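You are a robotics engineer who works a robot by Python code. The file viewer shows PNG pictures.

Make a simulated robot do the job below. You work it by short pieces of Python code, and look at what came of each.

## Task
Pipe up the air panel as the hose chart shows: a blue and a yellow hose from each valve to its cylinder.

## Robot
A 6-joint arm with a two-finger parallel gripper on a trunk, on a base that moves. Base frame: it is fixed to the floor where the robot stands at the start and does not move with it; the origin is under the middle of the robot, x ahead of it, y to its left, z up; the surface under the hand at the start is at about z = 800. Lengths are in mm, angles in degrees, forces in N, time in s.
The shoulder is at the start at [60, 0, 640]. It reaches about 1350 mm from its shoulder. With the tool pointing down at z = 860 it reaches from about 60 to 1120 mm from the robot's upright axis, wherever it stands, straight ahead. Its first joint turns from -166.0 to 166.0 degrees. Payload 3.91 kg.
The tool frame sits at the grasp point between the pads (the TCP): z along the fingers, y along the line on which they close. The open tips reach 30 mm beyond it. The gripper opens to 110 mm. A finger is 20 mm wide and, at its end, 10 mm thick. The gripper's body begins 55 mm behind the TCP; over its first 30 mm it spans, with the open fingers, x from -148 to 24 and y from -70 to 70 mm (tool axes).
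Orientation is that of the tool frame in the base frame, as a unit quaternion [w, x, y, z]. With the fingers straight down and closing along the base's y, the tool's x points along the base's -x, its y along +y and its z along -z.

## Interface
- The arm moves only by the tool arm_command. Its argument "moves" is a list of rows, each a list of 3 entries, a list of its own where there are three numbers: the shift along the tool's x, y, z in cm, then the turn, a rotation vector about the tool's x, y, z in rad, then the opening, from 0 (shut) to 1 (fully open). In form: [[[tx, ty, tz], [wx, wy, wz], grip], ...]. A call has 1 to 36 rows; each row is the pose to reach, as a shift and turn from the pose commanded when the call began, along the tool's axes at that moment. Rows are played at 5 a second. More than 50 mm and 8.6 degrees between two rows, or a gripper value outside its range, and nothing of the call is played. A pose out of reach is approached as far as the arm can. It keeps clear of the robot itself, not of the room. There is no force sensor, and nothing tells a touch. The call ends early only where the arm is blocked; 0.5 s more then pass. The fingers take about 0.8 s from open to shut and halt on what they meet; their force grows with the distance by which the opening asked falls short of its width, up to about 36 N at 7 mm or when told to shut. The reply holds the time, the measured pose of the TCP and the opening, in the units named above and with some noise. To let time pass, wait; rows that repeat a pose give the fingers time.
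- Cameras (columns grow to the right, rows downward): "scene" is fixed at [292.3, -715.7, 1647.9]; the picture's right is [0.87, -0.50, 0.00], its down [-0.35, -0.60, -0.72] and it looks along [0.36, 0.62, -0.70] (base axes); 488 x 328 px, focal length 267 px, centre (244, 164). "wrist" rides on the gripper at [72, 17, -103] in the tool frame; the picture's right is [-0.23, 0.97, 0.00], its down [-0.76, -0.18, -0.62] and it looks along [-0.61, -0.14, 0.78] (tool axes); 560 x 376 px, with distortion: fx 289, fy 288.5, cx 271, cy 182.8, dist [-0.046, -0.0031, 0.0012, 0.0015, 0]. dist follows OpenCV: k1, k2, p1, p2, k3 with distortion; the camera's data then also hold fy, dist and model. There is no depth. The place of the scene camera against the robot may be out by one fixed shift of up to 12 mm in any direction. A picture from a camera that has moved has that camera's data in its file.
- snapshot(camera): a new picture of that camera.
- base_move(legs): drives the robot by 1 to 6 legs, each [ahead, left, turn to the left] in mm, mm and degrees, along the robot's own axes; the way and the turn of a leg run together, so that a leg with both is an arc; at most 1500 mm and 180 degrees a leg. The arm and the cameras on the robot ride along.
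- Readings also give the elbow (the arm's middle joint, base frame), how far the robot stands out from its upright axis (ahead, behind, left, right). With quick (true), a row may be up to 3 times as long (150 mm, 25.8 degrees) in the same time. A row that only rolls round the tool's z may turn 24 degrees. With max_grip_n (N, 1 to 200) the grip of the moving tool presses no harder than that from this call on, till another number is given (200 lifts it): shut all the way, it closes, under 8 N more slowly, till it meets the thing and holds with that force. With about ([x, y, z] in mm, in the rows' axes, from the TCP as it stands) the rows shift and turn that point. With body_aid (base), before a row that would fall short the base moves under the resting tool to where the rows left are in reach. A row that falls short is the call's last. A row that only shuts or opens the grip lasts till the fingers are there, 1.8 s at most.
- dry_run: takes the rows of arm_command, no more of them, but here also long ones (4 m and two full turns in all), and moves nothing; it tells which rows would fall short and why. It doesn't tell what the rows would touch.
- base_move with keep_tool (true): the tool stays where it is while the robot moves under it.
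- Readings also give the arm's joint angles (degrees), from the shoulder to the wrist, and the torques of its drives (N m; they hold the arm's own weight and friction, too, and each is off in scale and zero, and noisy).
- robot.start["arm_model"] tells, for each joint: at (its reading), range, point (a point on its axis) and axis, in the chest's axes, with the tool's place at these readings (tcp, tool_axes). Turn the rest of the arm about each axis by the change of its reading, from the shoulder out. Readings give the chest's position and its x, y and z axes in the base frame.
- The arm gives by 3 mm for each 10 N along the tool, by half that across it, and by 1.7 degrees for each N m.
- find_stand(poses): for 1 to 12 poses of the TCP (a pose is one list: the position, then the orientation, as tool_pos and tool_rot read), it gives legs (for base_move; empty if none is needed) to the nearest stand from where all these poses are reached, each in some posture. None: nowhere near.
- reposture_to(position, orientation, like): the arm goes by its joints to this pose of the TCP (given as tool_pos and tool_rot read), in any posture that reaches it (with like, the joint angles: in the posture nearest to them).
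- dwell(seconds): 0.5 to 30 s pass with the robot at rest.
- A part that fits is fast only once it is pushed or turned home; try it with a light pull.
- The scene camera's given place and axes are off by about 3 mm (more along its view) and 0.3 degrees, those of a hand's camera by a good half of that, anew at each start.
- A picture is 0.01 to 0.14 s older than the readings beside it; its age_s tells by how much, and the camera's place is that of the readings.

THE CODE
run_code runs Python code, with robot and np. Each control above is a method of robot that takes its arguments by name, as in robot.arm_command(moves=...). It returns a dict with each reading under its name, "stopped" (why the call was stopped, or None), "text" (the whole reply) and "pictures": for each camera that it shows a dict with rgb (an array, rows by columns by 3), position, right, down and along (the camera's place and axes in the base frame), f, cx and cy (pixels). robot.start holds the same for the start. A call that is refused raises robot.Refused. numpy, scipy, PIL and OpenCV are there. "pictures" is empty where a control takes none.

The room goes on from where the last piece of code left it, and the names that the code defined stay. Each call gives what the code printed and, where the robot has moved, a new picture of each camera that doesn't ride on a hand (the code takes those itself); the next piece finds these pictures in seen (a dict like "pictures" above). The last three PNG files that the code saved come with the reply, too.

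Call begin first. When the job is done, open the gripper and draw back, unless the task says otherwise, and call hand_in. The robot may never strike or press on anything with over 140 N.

Request:
begin()

```text
The code runs in /workdir/runs/start0.
t: 0.0
tool_pos: [593.8, 236.4, 1228.6]
tool_rot: [0.0, -0.001, 1.0, 0.001]
finger_gap: 109.8
joint angles: [-23.9, 2.4, 0.0, 70.4, 0.1, 107.1, 24.0]
joint torques: [0.03, -29.8, 0.1, -15.93, -0.16, -0.2, -0.16]
elbow: [123.9, 29.0, 1229.4]
robot x, y, heading: [-2.8, 1.9, 0.0]
stands out: [744.0, 305.0, 307.0, 305.0]
chest position: [62.5, 0.5, 639.1]
chest axes: [[1.0, 0.0, -0.0029], [0.0, 1.0, -0.0009], [0.0029, 0.0009, 1.0]]
at 0 s; pictures: scene
```

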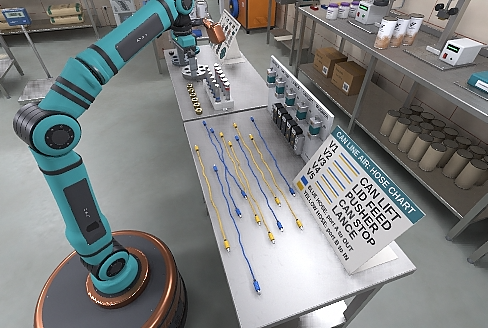

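```python
from PIL import Image
import cv2, json
print(robot.start.keys())
print({k:v for k,v in robot.start.items() if k not in('pictures',)})
r=robot.snapshot(camera='wrist')
print(r.keys()); 
p=r['pictures']['wrist']; print({k:v for k,v in p.items() if k!='rgb'})
Image.fromarray(p['rgb']).resize((1120,752),Image.LANCZOS).save('w.png')
s=robot.start['pictures']['scene']
Image.fromarray(s['rgb']).resize((488*3,328*3),Image.LANCZOS).save('s.png')
```

```text
dict_keys(['stopped', 'text', 't', 'tool_pos', 'tool_rot', 'finger_gap', 'joint angles', 'joint torques', 'elbow', 'robot x, y, heading', 'stands out', 'chest position', 'chest axes', 'pictures', 'arm_model'])
{'stopped': None, 'text': 't: 0.0\ntool_pos: [593.8, 236.4, 1228.6]\ntool_rot: [0.0, -0.001, 1.0, 0.001]\nfinger_gap: 109.8\njoint angles: [-23.9, 2.4, 0.0, 70.4, 0.1, 107.1, 24.0]\njoint torques: [0.03, -29.8, 0.1, -15.93, -0.16, -0.2, -0.16]\nelbow: [123.9, 29.0, 1229.4]\nrobot x, y, heading: [-2.8, 1.9, 0.0]\nstands out: [744.0, 305.0, 307.0, 305.0]\nchest position: [62.5, 0.5, 639.1]\nchest axes: [[1.0, 0.0, -0.0029], [0.0, 1.0, -0.0009], [0.0029, 0.0009, 1.0]]', 't': 0.0, 'tool_pos': [593.8, 236.4, 1228.6], 'tool_rot': [0.0, -0.001, 1.0, 0.001], 'finger_gap': 109.8, 'joint angles': [-23.9, 2.4, 0.0, 70.4, 0.1, 107.1, 24.0], 'joint torques': [0.03, -29.8, 0.1, -15.93, -0.16, -0.2, -0.16], 'elbow': [123.9, 29.0, 1229.4], 'robot x, y, heading': [-2.8, 1.9, 0.0], 'stands out': [744.0, 305.0, 307.0, 305.0], 'chest position': [62.5, 0.5, 639.1], 'chest axes': [[1.0, 0.0, -0.0029], [0.0, 1.0, -0.0009], [0.0029, 0.0009, 1.0]], 'arm_model': {'at': [-23.91, 2.37, 0.0, 70.36, 0.11, 107.09, 23.96], 'range': [[-164.0, 164.0], [-84.0, 118.0], [0.0, 0.0], [2.0, 147.0], [-164.0, 164.0], [-115.0, 115.0], [-172.0, 172.0]],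 'point': [[-1.4, -0.4, -149.3], [-1.9, -0.6, 0.7], [4.3, 2.3, 178.4], [61.0, 27.6, 591.3], [201.1, 89.7, 687.9], [525.6, 233.7, 799.4], [525.9, 233.9, 729.4]], 'axis': [[0.0029, 0.0009, -1.0], [-0.4053, 0.9142, -0.0004], [0.0, 0.0, 0.0], [-0.4053, 0.9142, -0.0004], [0.8721, 0.3868, 0.2997], [-0.4058, 0.9139, 0.0014], [0.005, 0.0037, -1.0]], 'slides': [False, False, False, False, False, False, False], 'tcp': [526.6, 234.4, 594.4], 'tool_axes': [[-1.0, 0.0003, -0.005], [0.0003, 1.0, 0.0037], [0.005, 0.0037, -1.0]]}}
dict_keys(['stopped', 'text', 'taken', 'pictures'])
{'position': array([ 521.6,  253. , 1333.7]), 'right': array([0.2269, 0.9739, 0.0021]), 'down': array([ 0.7623, -0.179 ,  0.622 ]), 'along': array([ 0.6062, -0.1394, -0.783 ]), 'f': 289.0, 'cx': 271.0, 'cy': 182.8, 'fy': 288.5, 'dist': array([-0.046 , -0.0031,  0.0012,  0.0015,  0.    ]), 'model': 'radial', 'age_s': 0.03}
at 0 s; pictures: w.png, s.png
```

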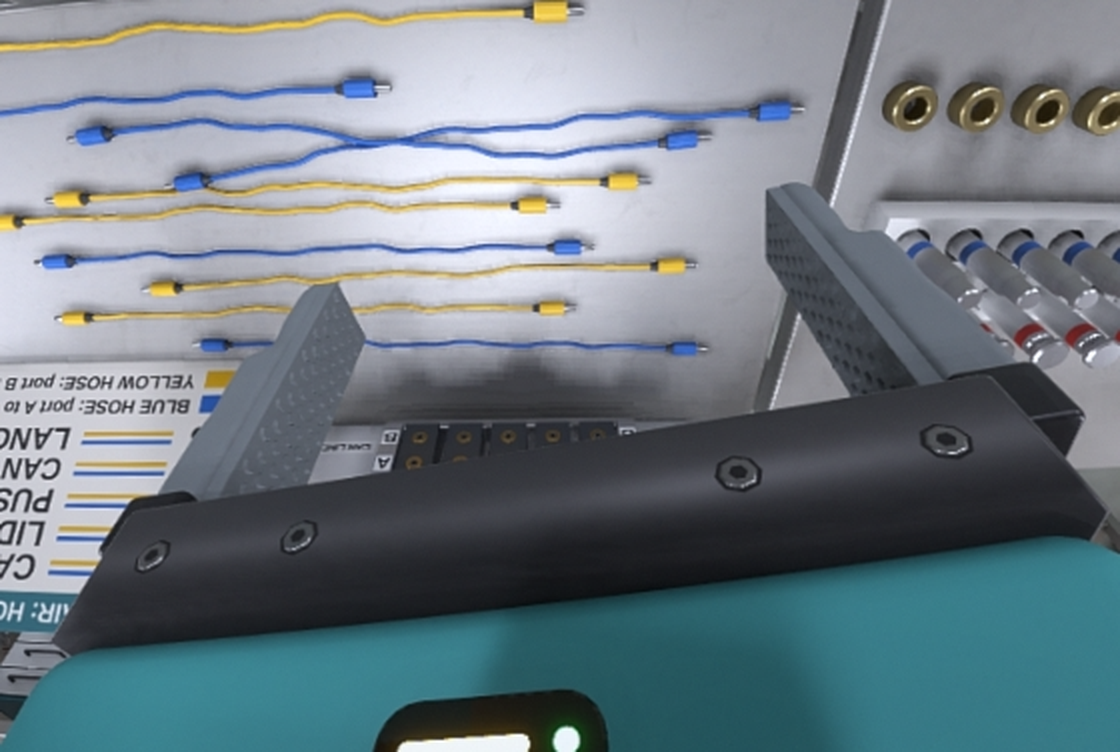

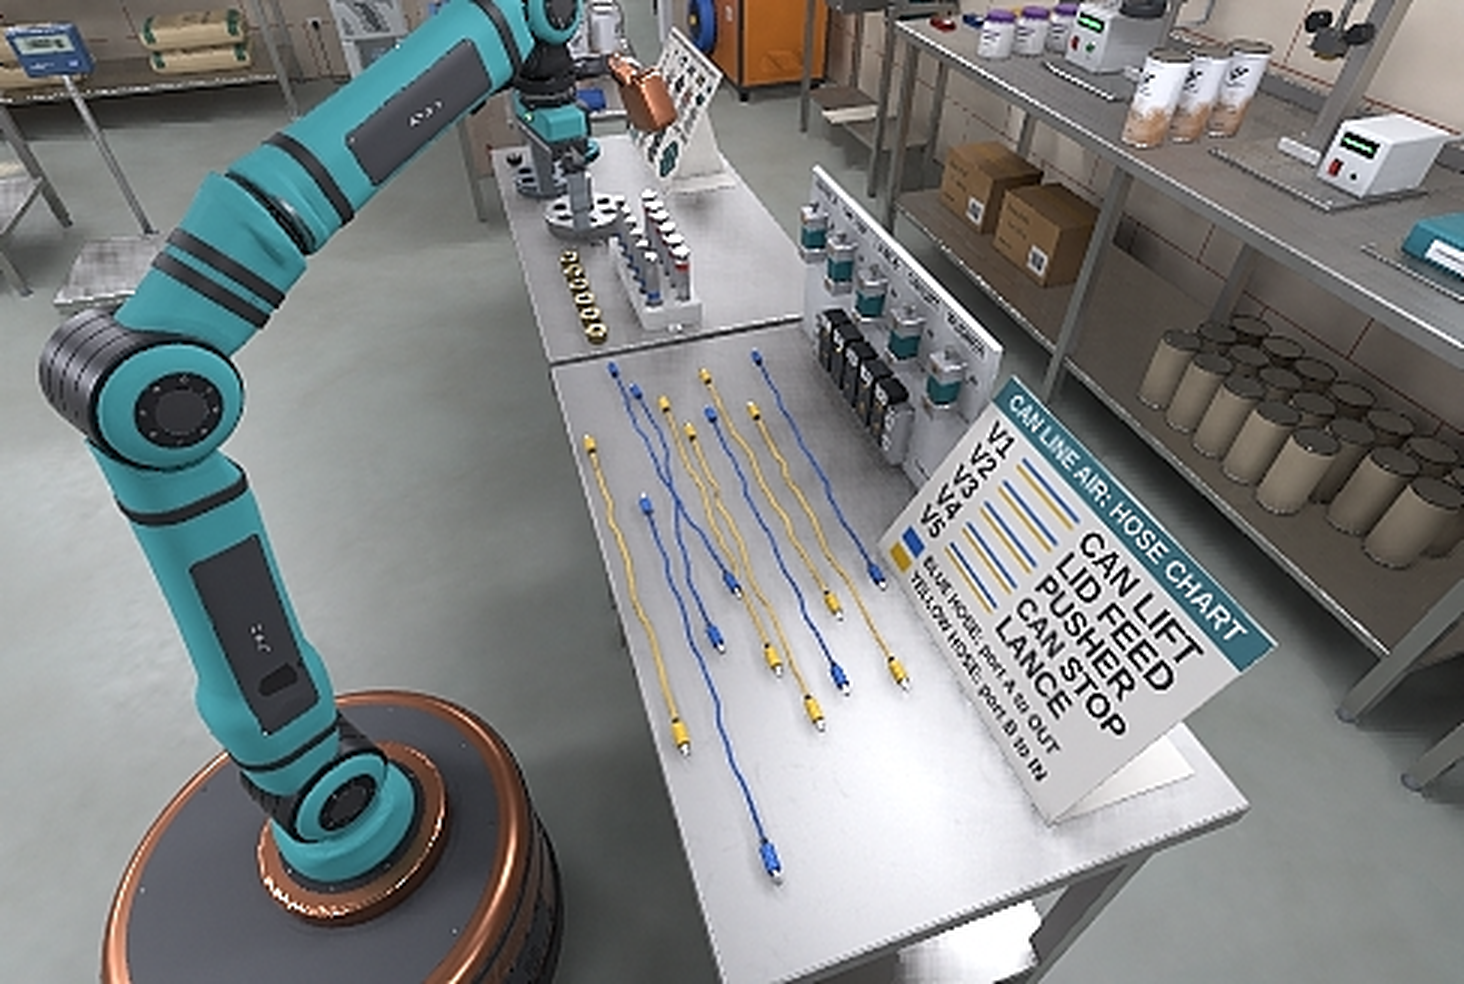

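```python
from scipy.spatial.transform import Rotation as Rot, Slerp
import time
np.set_printoptions(precision=2,suppress=True,linewidth=160)
def q2R(q): return Rot.from_quat([q[1],q[2],q[3],q[0]]).as_matrix()
def R2q(R):
    q=Rot.from_matrix(R).as_quat(); return [q[3],q[0],q[1],q[2]]
def Kof(p): return np.array([[p['f'],0,p['cx']],[0,p.get('fy',p['f']),p['cy']],[0,0,1.]])
def Cof(p):
    C=np.array([p['right'],p['down'],p['along']],float).T
    u,_,vt=np.linalg.svd(C); return u@vt
def ray(p,u,v):
    d=np.array(p.get('dist',np.zeros(5)),float)
    n=cv2.undistortPoints(np.array([[[u,v]]],float),Kof(p),d)[0,0]
    w=Cof(p)@np.array([n[0],n[1],1.]); return np.array(p['position'],float),w/np.linalg.norm(w)
def onplane(p,u,v,val=800,ax=2):
    o,d=ray(p,u,v); return o+d*(val-o[ax])/d[ax]
def proj(p,X):
    X=np.atleast_2d(np.array(X,float)); Xc=(X-np.array(p['position']))@Cof(p)
    d=np.array(p.get('dist',np.zeros(5)),float)
    return cv2.projectPoints(Xc,np.zeros(3),np.zeros(3),Kof(p),d)[0][:,0,:]
def tri(obs):
    A=np.zeros((3,3));b=np.zeros(3)
    for p,u,v in obs:
        o,d=ray(p,u,v);M=np.eye(3)-np.outer(d,d);A+=M;b+=M@o
    X=np.linalg.solve(A,b); return X,[np.round(proj(p,X)[0]-[u,v],1) for p,u,v in obs]
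S0=robot.start['pictures']['scene']; W0=p
for n,(u,v) in dict(panelL=(805,345),panelR=(905,480),chartL=(878,550),chartR=(1050,822),tabFL=(553,367),tabFR=(725,980),tabBR=(1250,805),yel=(682,740),blue=(770,865),b2=(757,357),b3=(878,578)).items():
    print(n,onplane(S0,u/3,v/3))
for n,(u,v) in dict(topL=(815,168),topR=(1003,350)).items():
    for x in (850,900,950): print(n,onplane(S0,u/3,v/3,x,0))
```

```text
panelL [1046.77  314.31  800.  ]
panelR [974.55 -70.57 800.  ]
chartL [ 849.71 -165.24  800.  ]
chartR [ 770.34 -567.52  800.  ]
tabFL [612.08 484.33 800.  ]
tabFR [ 396.36 -522.9   800.  ]
tabBR [ 971.89 -662.72  800.  ]
yel [ 474.37 -286.12  800.  ]
blue [ 488.03 -455.55  800.  ]
b2 [948.49 326.   800.  ]
b3 [ 818.25 -206.21  800.  ]
topL [ 850.     52.24 1264.39]
topL [ 900.    121.08 1230.  ]
topL [ 950.    189.93 1195.62]
topR [ 850.   -279.85 1203.56]
topR [ 900.   -240.78 1163.72]
topR [ 950.   -201.7  1123.88]
at 0 s; pictures: none, as the robot has not moved
```

```python
ST={'r':robot.start,'grip':1.0}
def upd(r):
    if 'tool_pos' in r: ST['r']=r
    return r
def meas():
    r=ST['r']; return np.array(r['tool_pos'],float),q2R(r['tool_rot'])
ST['cmd']=meas()
def rows_for(P0,R0,way,step=40,ang=7.5):
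    rows=[];Pa,Ra=P0,R0;poses=[]
    for (P,R,g) in way:
        P=np.array(P,float)
        rv=Rot.from_matrix(Ra.T@R).as_rotvec()
        n=max(1,int(np.ceil(max(np.linalg.norm(P-Pa)/step,np.degrees(np.linalg.norm(rv))/ang)-1e-6)))
        for i in range(1,n+1):
            poses.append((Pa+(P-Pa)*i/n,Ra@Rot.from_rotvec(rv*i/n).as_matrix(),g))
        Pa,Ra=P,R
    return poses
def torows(P0,R0,poses):
    return [[(R0.T@(P-P0)/10).tolist(),Rot.from_matrix(R0.T@R).as_rotvec().tolist(),float(g)] for P,R,g in poses]
def path(way,step=40,ang=7.5,verbose=True,**kw):
    P0,R0=ST['cmd']
    way=[(w[0],w[1],w[2] if len(w)>2 and w[2] is not None else ST['grip']) for w in way]
    poses=rows_for(P0,R0,way,step,ang)
    while poses:
        ch=poses[:36];poses=poses[36:]
        P0,R0=ST['cmd']
        r=upd(robot.arm_command(moves=torows(P0,R0,ch),**kw))
        ST['cmd']=(ch[-1][0],ch[-1][1]);ST['grip']=ch[-1][2]
        if r['stopped']:
            print('STOPPED',r['stopped'],r['text']);ST['cmd']=meas();break
    P,R=meas()
    if verbose: print('t',r['t'],'pos',P,'err',P-ST['cmd'][0],'rerr',np.degrees(Rot.from_matrix(ST['cmd'][1].T@R).as_rotvec()),'gap',r['finger_gap'],'J',r['joint angles'])
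    return r
def go(P,R=None,g=None,**kw):
    return path([(P,ST['cmd'][1] if R is None else R,g)],**kw)
def dry(way,step=150,ang=25):
    P0,R0=ST['cmd']
    way=[(w[0],w[1],ST['grip']) for w in way]
    r=robot.dry_run(moves=torows(P0,R0,rows_for(P0,R0,way,step,ang))); print(r['text']); return r
def Rz(a): return Rot.from_euler('z',a,degrees=True).as_matrix()
def Ry(a): return Rot.from_euler('y',a,degrees=True).as_matrix()
def Rx(a): return Rot.from_euler('x',a,degrees=True).as_matrix()
RD=np.diag([-1.,1,-1])
PICS=[]
def snap(name='w.png',sc=2,flip=False):
    p=robot.snapshot(camera='wrist')['pictures']['wrist']; p['tool']=meas(); p['cmd']=ST['cmd']; PICS.append(p)
    if name:
        im=Image.fromarray(p['rgb']).resize((560*sc,376*sc),Image.LANCZOS)
        if flip: im=im.rotate(180)
        im.save(name)
    print('pic',len(PICS)-1); return p
def scene(name='s.png',box=None,sc=3):
    p=robot.snapshot(camera='scene')['pictures']['scene']
    im=Image.fromarray(p['rgb'])
    if box: im=im.crop(box)
    im.resize((im.width*sc,im.height*sc),Image.LANCZOS).save(name); return p
R=Rz(-5)@Ry(-45)@RD
print(R)
dry([([760,130,1050],R)])
go([760,130,1050],R)
p=snap(flip=True)
```

```text
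[[-0.7   0.09  0.7 ]
 [ 0.06  1.   -0.06]
 [-0.71  0.   -0.71]]
every row is in reach
t 2.7 pos [ 760.2  128.8 1052.5] err [ 0.2 -1.2  2.5] rerr [ 0.13  0.13 -0.09] gap 109.8 J [-14.3, -2.3, 0.0, 100.8, -21.3, 40.1, 30.4]
pic 0
at 3 s; pictures: scene, w.png
```

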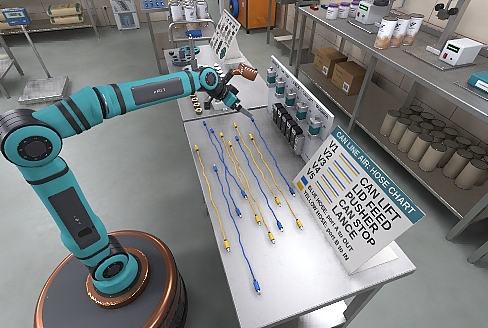

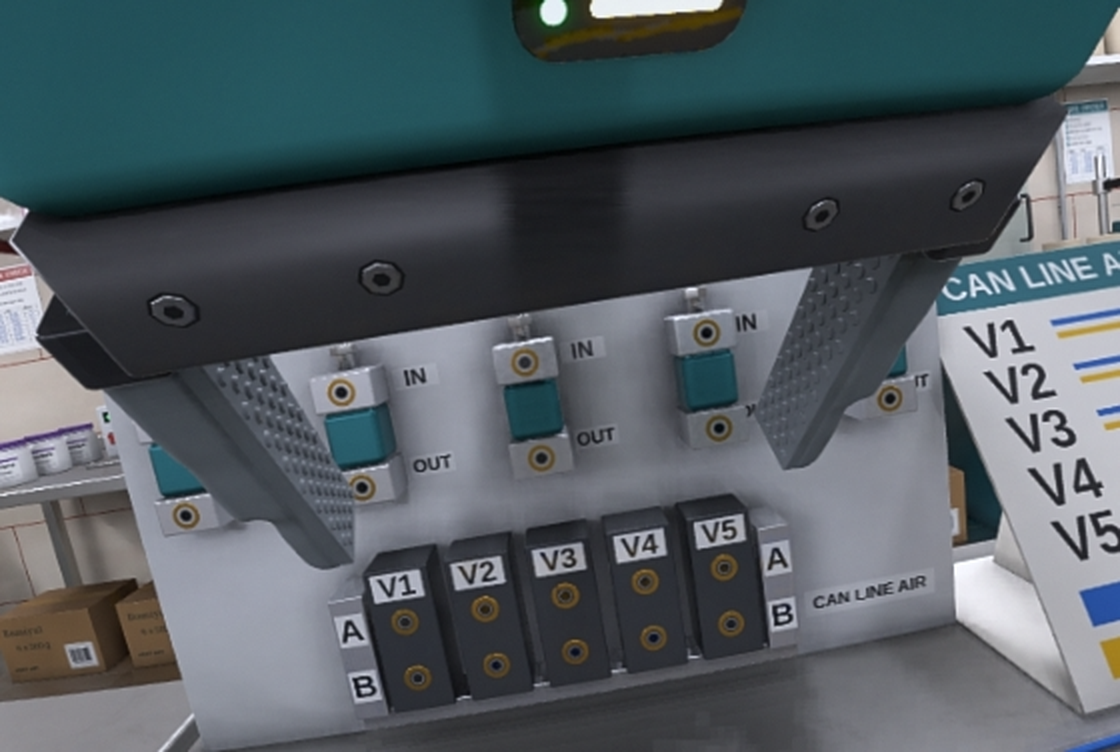

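```python
go([760,130,1130],Rz(-5)@Ry(-60)@RD); p=snap('w1.png',flip=True)
go([760,270,1100],Rz(-22)@Ry(-58)@RD); p=snap('w2.png',flip=True)
go([730,20,1100],Rz(15)@Ry(-58)@RD); p=snap('w3.png',flip=True)
```

```text
t 3.8 pos [ 760.3  129.3 1130.9] err [ 0.3 -0.7  0.9] rerr [-0.06  0.2   0.06] gap 109.8 J [-15.4, -5.4, 0.0, 100.0, -34.8, 31.9, 41.2]
pic 1
t 5.2 pos [ 758.   269.3 1101.4] err [-2.  -0.7  1.4] rerr [ 0.26 -0.09 -0.11] gap 109.8 J [-32.0, 3.4, 0.0, 93.1, -55.9, 56.5, 75.3]
pic 2
t 7.3 pos [ 728.    18.  1101.8] err [-2.  -2.   1.8] rerr [0.03 0.06 0.  ] gap 109.8 J [3.1, -9.4, 0.0, 106.3, 31.7, 30.1, -37.9]
pic 3
at 7 s; pictures: scene, w1.png, w2.png, w3.png
```

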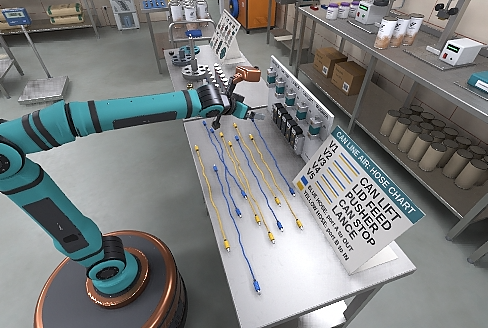

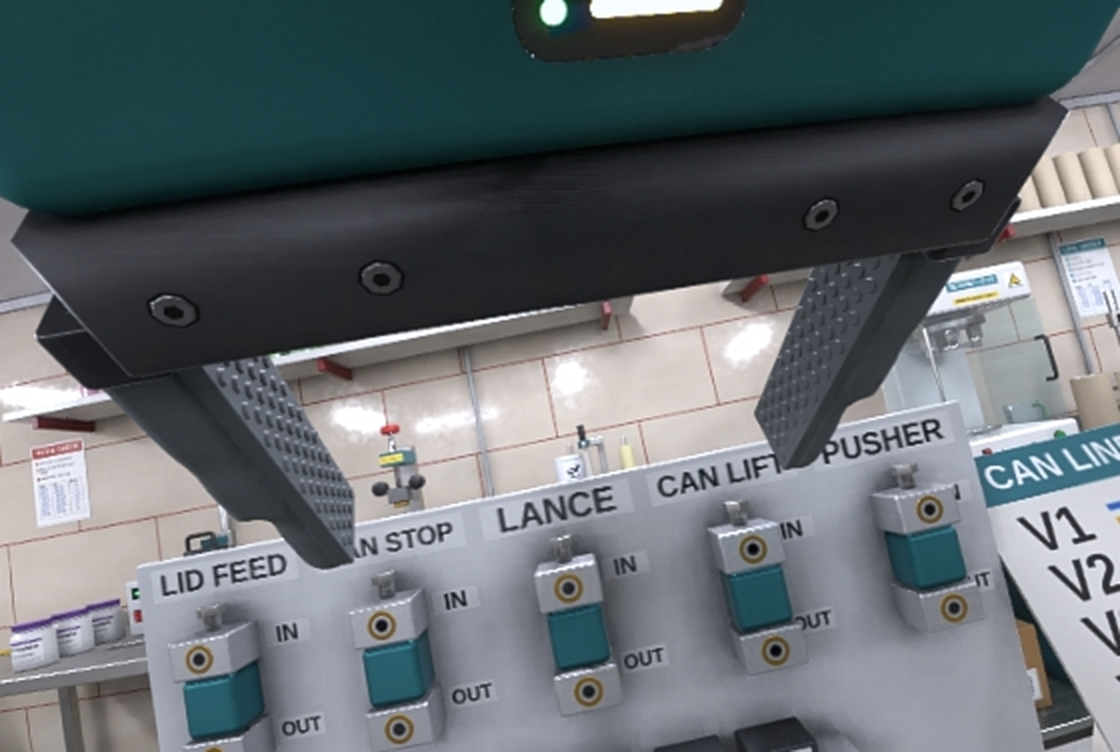

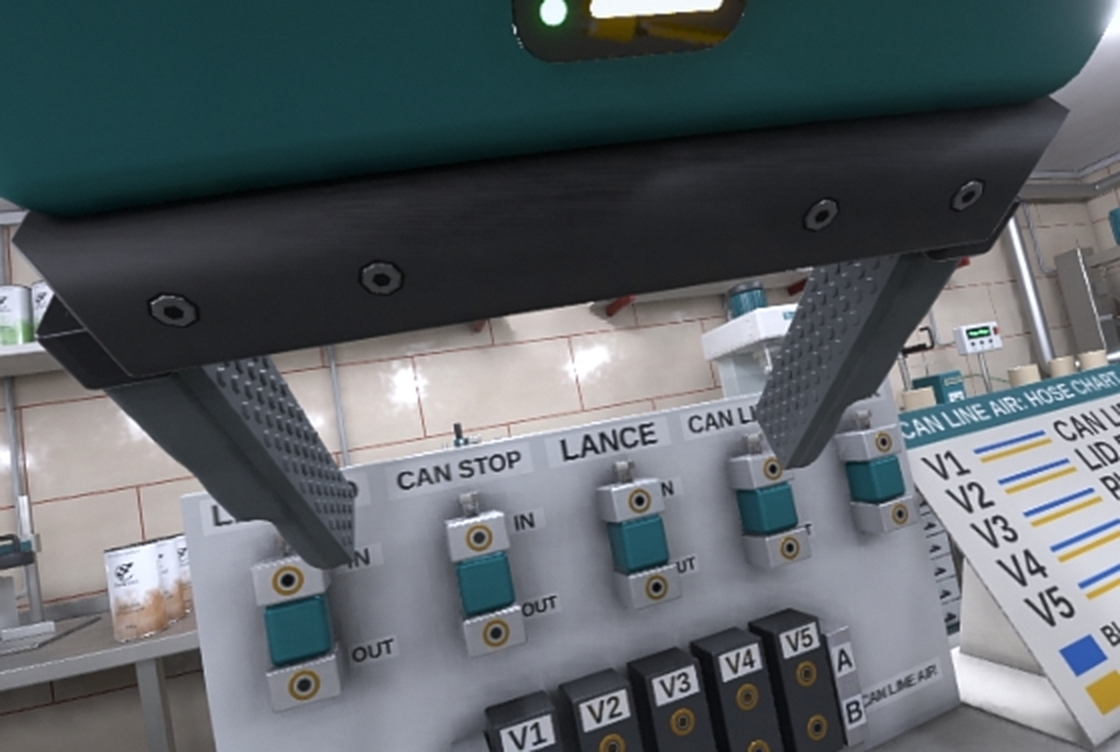

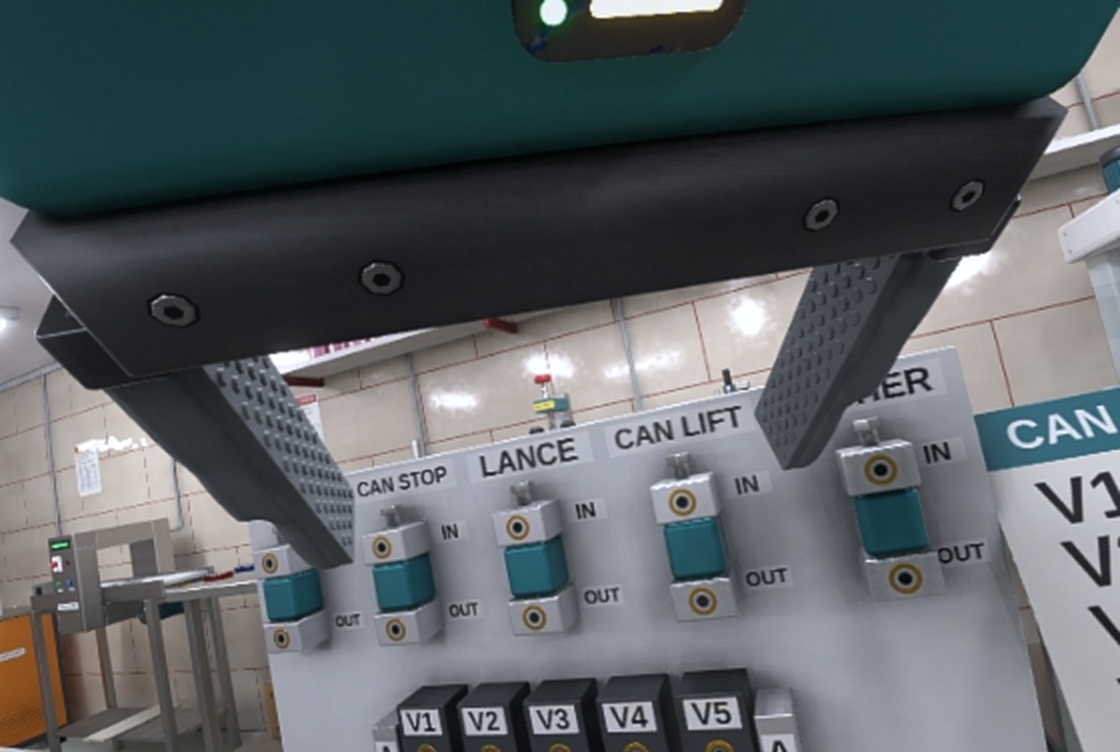

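```python
def uf(u,v,sc=2): return (559-((u+.5)/sc-.5),375-((v+.5)/sc-.5))
obs={'LF_IN':[(1,199,659),(2,287,580),(3,269,564)],'LF_OUT':[(0,186,515),(2,303,685),(3,281,638)],
'CS_IN':[(0,341,392),(1,381,625),(2,479,537),(3,381,547)],'CS_OUT':[(0,362,487),(1,399,729),(2,496,633),(3,395,629)],
'LA_IN':[(0,525,362),(1,568,588),(2,639,499),(3,517,527)],'LA_OUT':[(0,541,458),(1,589,691),(2,657,587),(3,534,617)],
'CL_IN':[(0,706,332),(1,753,549),(2,771,468),(3,682,502)],'CL_OUT':[(0,718,428),(1,776,650),(2,790,547),(3,702,600)],
'PU_IN':[(1,930,509),(2,883,441),(3,880,469)],'PU_OUT':[(0,889,398),(1,954,607),(2,899,513),(3,905,578)],
'V3A':[(0,565,595),(2,682,721)],'V4A':[(0,645,581),(2,747,696)],'V5A':[(0,724,567),(2,807,673)],'V5B':[(0,731,624),(2,817,727)]}
PT={}
for k,o in obs.items():
    X,e=tri([(PICS[i],*uf(u,v)) for i,u,v in o]);PT[k]=X;print(k,X,e)
go([600,-230,1120],Rz(-10)@Ry(-25)@RD); p=snap('w1.png',flip=True)
```

```text
LF_IN [1027.41  322.71 1050.31] [array([0.5, 0.8]), array([-0.4, -0.8]), array([-0.2, -0. ])]
LF_OUT [1028.32  323.18  991.25] [array([0. , 0.1]), array([-0. , -0.2]), array([-0. ,  0.1])]
CS_IN [1004.42  213.79 1050.74] [array([-0.2, -0.1]), array([0.4, 1.1]), array([-0.2, -0.4]), array([ 0. , -0.4])]
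CS_OUT [1004.48  213.66  990.93] [array([-0.1, -0.2]), array([0.5, 1.2]), array([-0.3, -0.4]), array([-0. , -0.4])]
LA_IN [ 982.22  104.57 1050.67] [array([0., 0.]), array([0.4, 1.4]), array([-0.4, -0.8]), array([-0. , -0.3])]
LA_OUT [981.91 104.47 990.7 ] [array([-0.4,  0.1]), array([0.6, 1. ]), array([-0.2, -0.4]), array([ 0.1, -0.5])]
CL_IN [ 961.02   -5.23 1050.3 ] [array([ 0. , -0.3]), array([0.8, 1.5]), array([-0.6, -0.7]), array([-0.1, -0.3])]
CL_OUT [959.31  -4.71 990.73] [array([-0.5,  0.2]), array([0.7, 1.2]), array([-0.2, -0.5]), array([ 0.1, -0.7])]
PU_IN [ 937.41 -114.93 1050.34] [array([0.7, 1.4]), array([-0.4, -0.5]), array([-0.1, -0.7])]
PU_OUT [ 938.   -115.15  990.22] [array([-0.1,  0. ]), array([0.6, 1.2]), array([-0.4, -0.7]), array([ 0.1, -0.2])]
V3A [982.83 104.85 899.69] [array([0.1, 0.5]), array([-0.2, -0.5])]
V4A [971.98  53.99 899.76] [array([0.1, 0.5]), array([-0.2, -0.4])]
V5A [960.18   3.73 900.08] [array([0.1, 0.4]), array([-0.1, -0.3])]
V5B [961.02   3.51 859.62] [array([0.1, 0.7]), array([-0.3, -0.6])]
t 9.5 pos [ 597.9 -231.8 1123. ] err [-2.1 -1.8  3. ] rerr [ 0.04 -0.06  0.1 ] gap 109.8 J [25.7, -8.8, 0.0, 95.6, 6.9, 69.0, -16.5]
pic 4
at 9 s; pictures: scene, w1.png
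```

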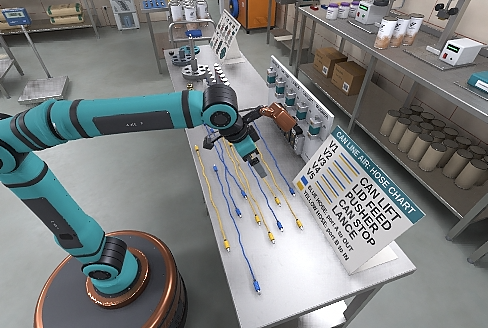

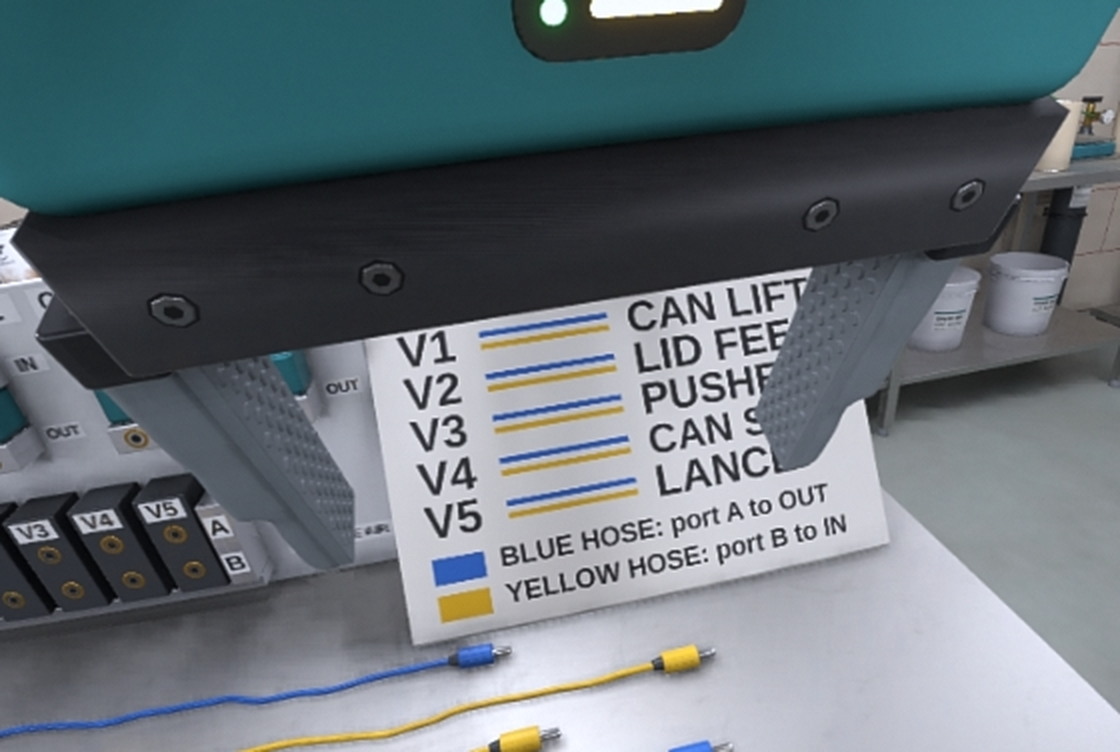

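```python
al=np.array(S0['along']);rt=np.array(S0['right']);dn=np.array(S0['down'])
# side view: tool y along the camera's view, tool z to the picture's right-down
y=al.copy(); z=0.8*rt+0.6*dn; x=np.cross(y,z)
R=np.array([x,y,z]).T; u,_,vt=np.linalg.svd(R); R=u@vt; print(R)
P=np.array(S0['position'])+al*480+rt*60+dn*60; print(P)
dry([(P,R)])
```

```text
[[-0.8   0.36  0.48]
 [-0.18  0.62 -0.76]
 [-0.57 -0.7  -0.43]]
[ 495.86 -483.85 1270.53]
every row is in reach
at 9 s; pictures: scene
```

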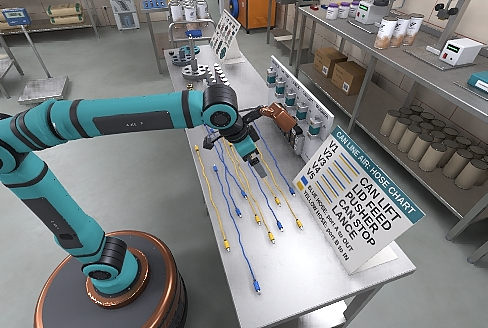

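```python
go(P,R)
def gridview(name,box,sc=5):
    p=robot.snapshot(camera='scene')['pictures']['scene']
    im=np.array(Image.fromarray(p['rgb']).crop(box).resize(((box[2]-box[0])*sc,(box[3]-box[1])*sc),Image.LANCZOS))
    Pm,Rm=meas()
    for xx in range(-200,151,50):
        for zz in range(-250,51,50):
            u,v=proj(p,Pm+Rm@[xx,0,zz])[0]
            c=(int((u-box[0]+.5)*sc),int((v-box[1]+.5)*sc))
            cv2.circle(im,c,3,(255,0,0),-1); cv2.putText(im,f'{xx},{zz}',(c[0]+3,c[1]-3),0,0.4,(255,255,0),1)
    Image.fromarray(im).save(name)
gridview('s.png',(100,20,380,260),4)
```

```text
t 12.5 pos [ 493.8 -483.  1272.1] err [-2.06  0.85  1.57] rerr [-0.28 -0.07  0.05] gap 109.8 J [44.5, -10.9, 0.0, 91.9, -19.8, 36.9, -28.5]
at 12 s; pictures: scene, s.png
```

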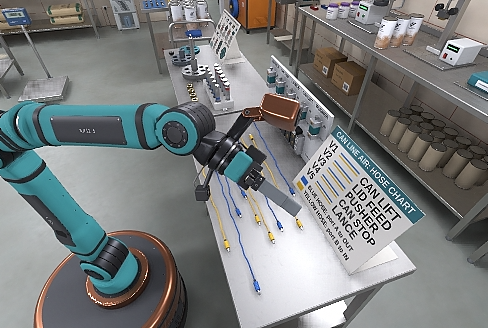

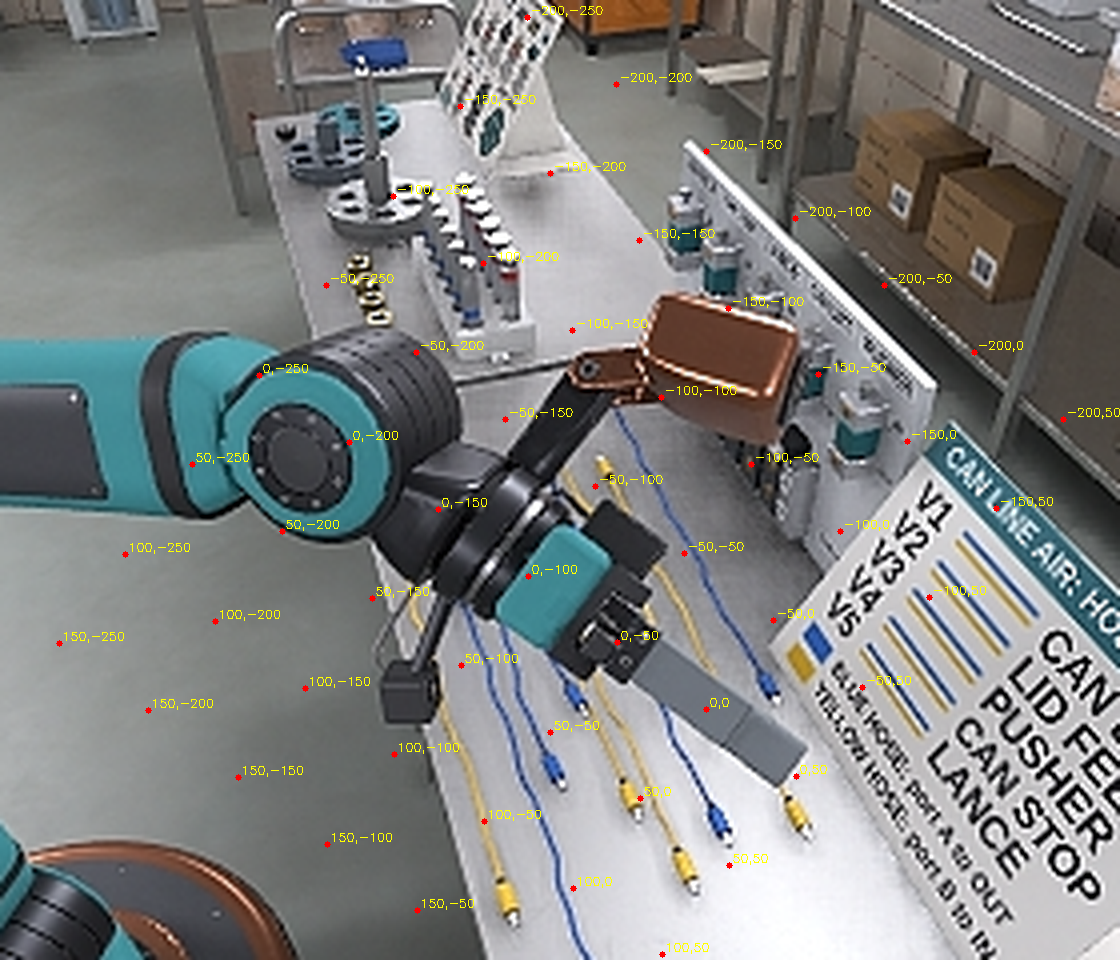

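```python
A=np.array([PT[k] for k in PT]); c=np.polyfit(A[:,1],A[:,0],1); TH=-np.degrees(np.arctan(c[0])); print(TH)
RP=Rz(TH); OP=np.array([np.polyval(c,104.5),104.5,0])
def W(n,l=None,z=None):
    v=np.array([n,l,z],float) if l is not None else np.array(n,float)
    return OP+v@RP.T
def Pn(X): return (np.array(X,float)-OP)@RP
for k in PT: print(k,Pn(PT[k]))
def RT(head,a,roll=0):
    # tool z points along heading 'head' (panel frame, deg to the left), a deg below horizontal; roll about the plug axis
    return RP@Rz(head)@Rx(roll)@Ry(-(90-a))@RD
def ortho(p,n0,n1,l0,l1,z=806,s=1.0):
    ns=np.arange(n1,n0,-1/s); ls=np.arange(l1,l0,-1/s)
    L,N=np.meshgrid(ls,ns); X=W(np.stack([N.ravel(),L.ravel(),np.full(N.size,z)],1))
    Xc=(X-np.array(p['position']))@Cof(p); x=Xc[:,0]/Xc[:,2]; y=Xc[:,1]/Xc[:,2]
    k1,k2,p1,p2,_=p.get('dist',np.zeros(5)); r2=x*x+y*y; f=1+k1*r2+k2*r2*r2
    u=(x*f+2*p1*x*y+p2*(r2+2*x*x))*p['f']+p['cx']; v=(y*f+p1*(r2+2*y*y)+2*p2*x*y)*p.get('fy',p['f'])+p['cy']
    bad=(Xc[:,2]<=0)|(r2>2.2); u[bad]=-10
    return cv2.remap(p['rgb'],u.reshape(N.shape).astype('f4'),v.reshape(N.shape).astype('f4'),cv2.INTER_CUBIC)
def orthoshow(p,n0,n1,l0,l1,z=806,s=1.0,name='o.png',g=50):
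    im=np.ascontiguousarray(ortho(p,n0,n1,l0,l1,z,s))
    for n in range(int(np.ceil(n0/g))*g,int(n1)+1,g):
        y=int((n1-n)*s); cv2.putText(im,str(n),(0,y+4),0,0.4,(255,0,0),1)
        for l in range(int(np.ceil(l0/g))*g,int(l1)+1,g):
            cv2.circle(im,(int((l1-l)*s),y),1,(255,0,0),-1)
    for l in range(int(np.ceil(l0/g))*g,int(l1)+1,g): cv2.putText(im,str(l),(int((l1-l)*s)-12,10),0,0.4,(255,0,0),1)
    if name: Image.fromarray(im).save(name)
    return im
orthoshow(S0,-520,60,-720,380,s=1.2,name='o0.png')
go(W(-420,-330,1130),RT(0,90)); r=upd(robot.dwell(seconds=1)); print(meas()[0]-ST['cmd'][0]); p=snap(None)
orthoshow(p,-500,0,-700,0,s=1.6,name='o1.png')
go(W(-420,130,1130),RT(0,90)); r=upd(robot.dwell(seconds=1)); print(meas()[0]-ST['cmd'][0]); p=snap(None)
orthoshow(p,-500,0,-250,450,s=1.6,name='o2.png')
```

```text
-11.639966888885974
LF_IN [   0.11  222.82 1050.31]
LF_OUT [  0.9  223.46 991.25]
CS_IN [  -0.44  111.5  1050.74]
CS_OUT [ -0.35 111.38 990.93]
LA_IN [  -0.15    0.04 1050.67]
LA_OUT [ -0.43  -0.12 990.7 ]
CL_IN [   1.25 -111.78 1050.3 ]
CL_OUT [  -0.54 -111.61  990.73]
PU_IN [   0.25 -223.99 1050.34]
PU_OUT [   0.87 -224.08  990.22]
V3A [  0.4    0.44 899.69]
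V4A [  0.03 -51.56 899.76]
V5A [  -1.39 -103.17  900.08]
V5B [  -0.51 -103.22  859.62]
t 15.6 pos [ 502.2 -136.  1131.4] err [-2.21 -2.03  1.4 ] rerr [-0.    0.    0.07] gap 109.8 J [17.1, -12.0, 0.0, 95.4, -0.1, 96.5, -5.4]
[-2.21 -2.03  1.5 ]
pic 5
t 20.1 pos [ 596.3  317.4 1131.2] err [-0.92  0.83  1.2 ] rerr [ 0.11 -0.01  0.07] gap 109.8 J [-30.7, 3.3, 0.0, 80.0, -0.2, 96.7, 42.4]
[-0.92  0.63  1.3 ]
pic 6
at 21 s; pictures: scene, o0.png, o1.png, o2.png
```

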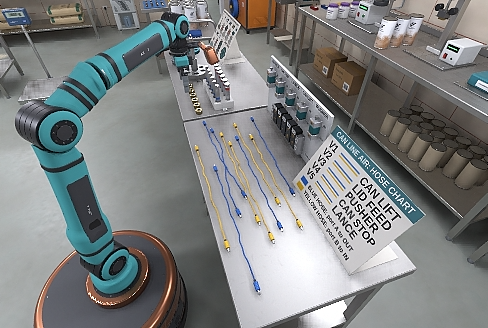

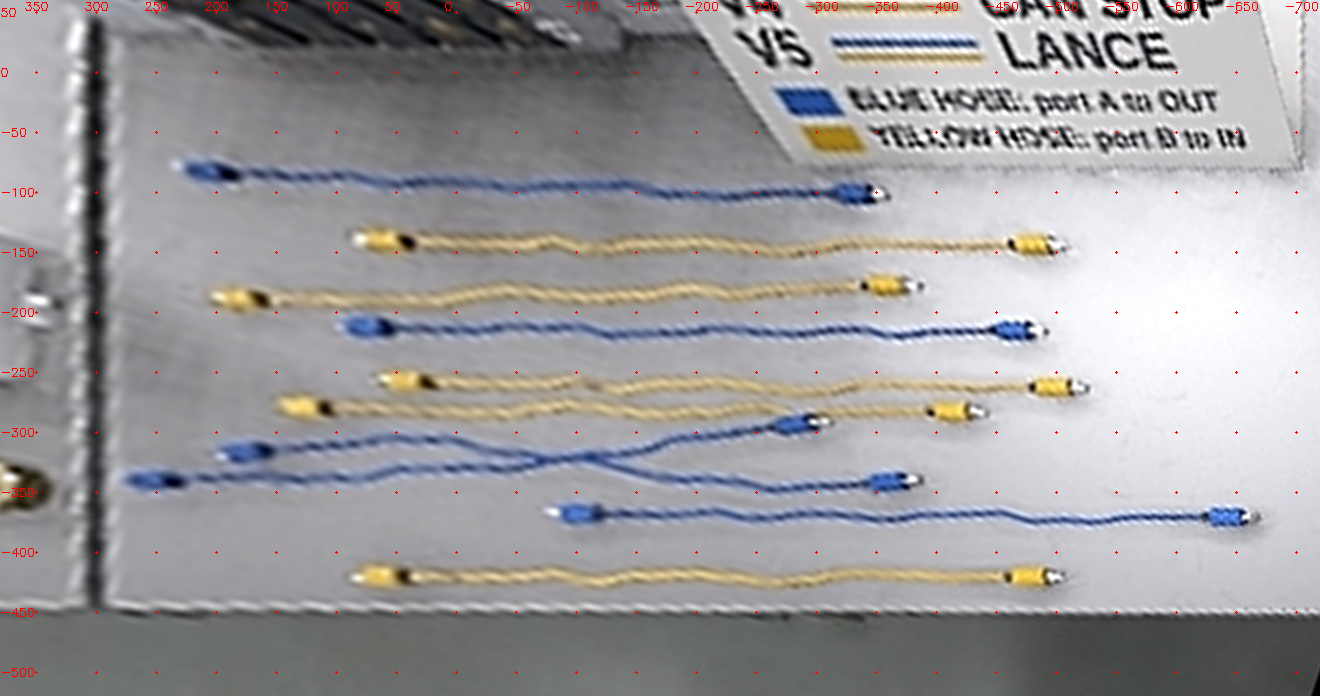

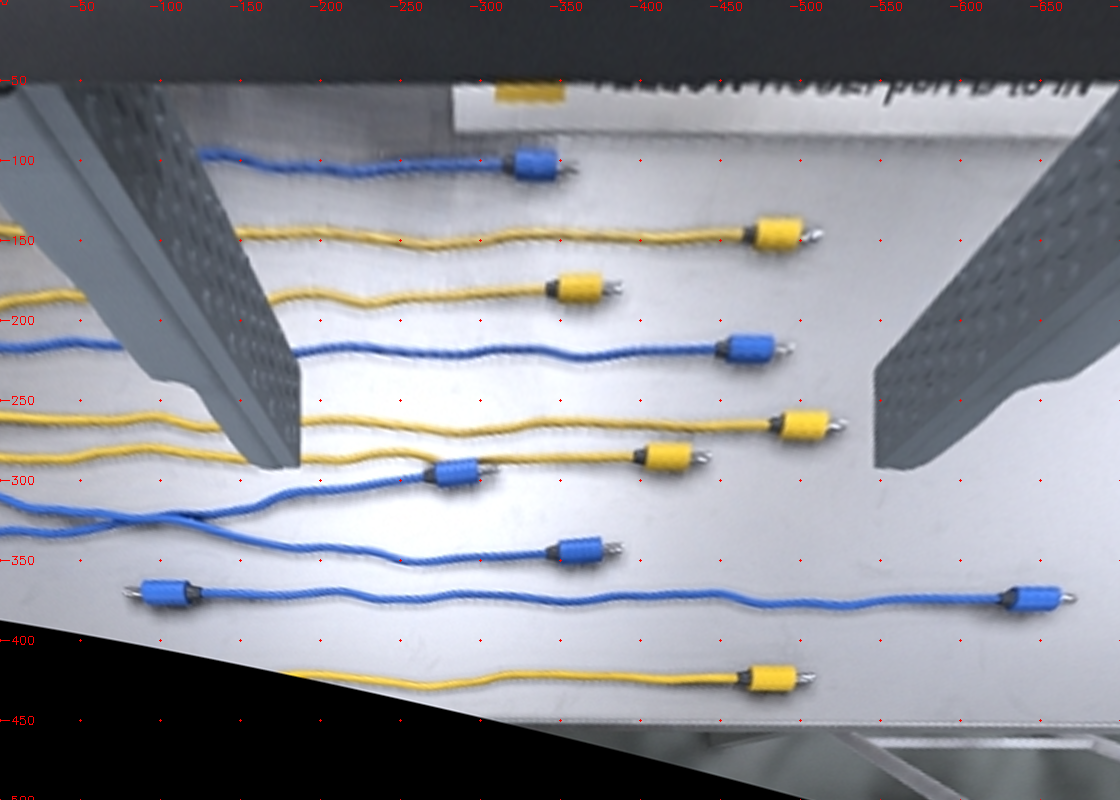

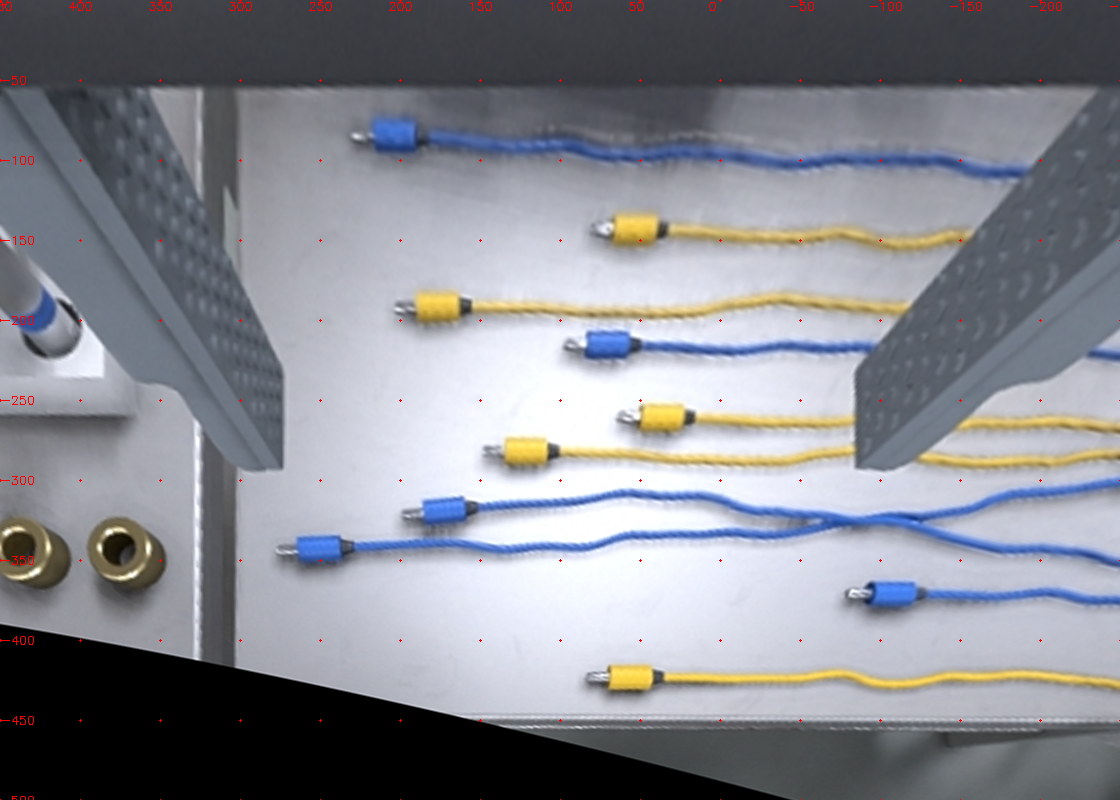

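```python
x=al.copy(); z=0.8*rt+0.6*dn; y=np.cross(z,x)
R=np.array([x,y,z]).T; u,_,vt=np.linalg.svd(R); R=u@vt; print(R)
P=np.array(S0['position'])+al*520+rt*50+dn*50; print(P)
go(W(-420,-200,1250),RT(0,70),0.2)
go(P,R)
def gridview2(name,box,sc=5,xx=0):
    p=robot.snapshot(camera='scene')['pictures']['scene']
    im=np.array(Image.fromarray(p['rgb']).crop(box).resize(((box[2]-box[0])*sc,(box[3]-box[1])*sc),Image.LANCZOS))
    Pm,Rm=meas()
    for yy in range(-100,101,50):
        for zz in range(-250,51,50):
            u,v=proj(p,Pm+Rm@[xx,yy,zz])[0]
            c=(int((u-box[0]+.5)*sc),int((v-box[1]+.5)*sc))
            cv2.circle(im,c,3,(255,0,0),-1); cv2.putText(im,f'{yy},{zz}',(c[0]+3,c[1]-3),0,0.4,(255,255,0),1)
    Image.fromarray(im).save(name); return p
ps=gridview2('s.png',(130,70,330,240),5,-25)
p=snap(flip=True)
```

```text
[[ 0.36  0.8   0.48]
 [ 0.62  0.18 -0.76]
 [-0.7   0.57 -0.43]]
[ 505.07 -447.97 1249.85]
t 23.6 pos [ 529.4   -7.4 1253.3] err [-1.24 -0.75  3.3 ] rerr [ 0.16 -0.04 -0.01] gap 22.4 J [-1.0, -14.7, 0.0, 85.8, -4.4, 89.2, 12.0]
t 27.4 pos [ 502.6 -449.6 1251.3] err [-2.47 -1.63  1.45] rerr [0.18 0.17 0.02] gap 22.4 J [40.5, -13.0, 0.0, 95.9, -26.4, 36.7, 68.8]
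pic 7
at 27 s; pictures: scene, s.png, w.png
```

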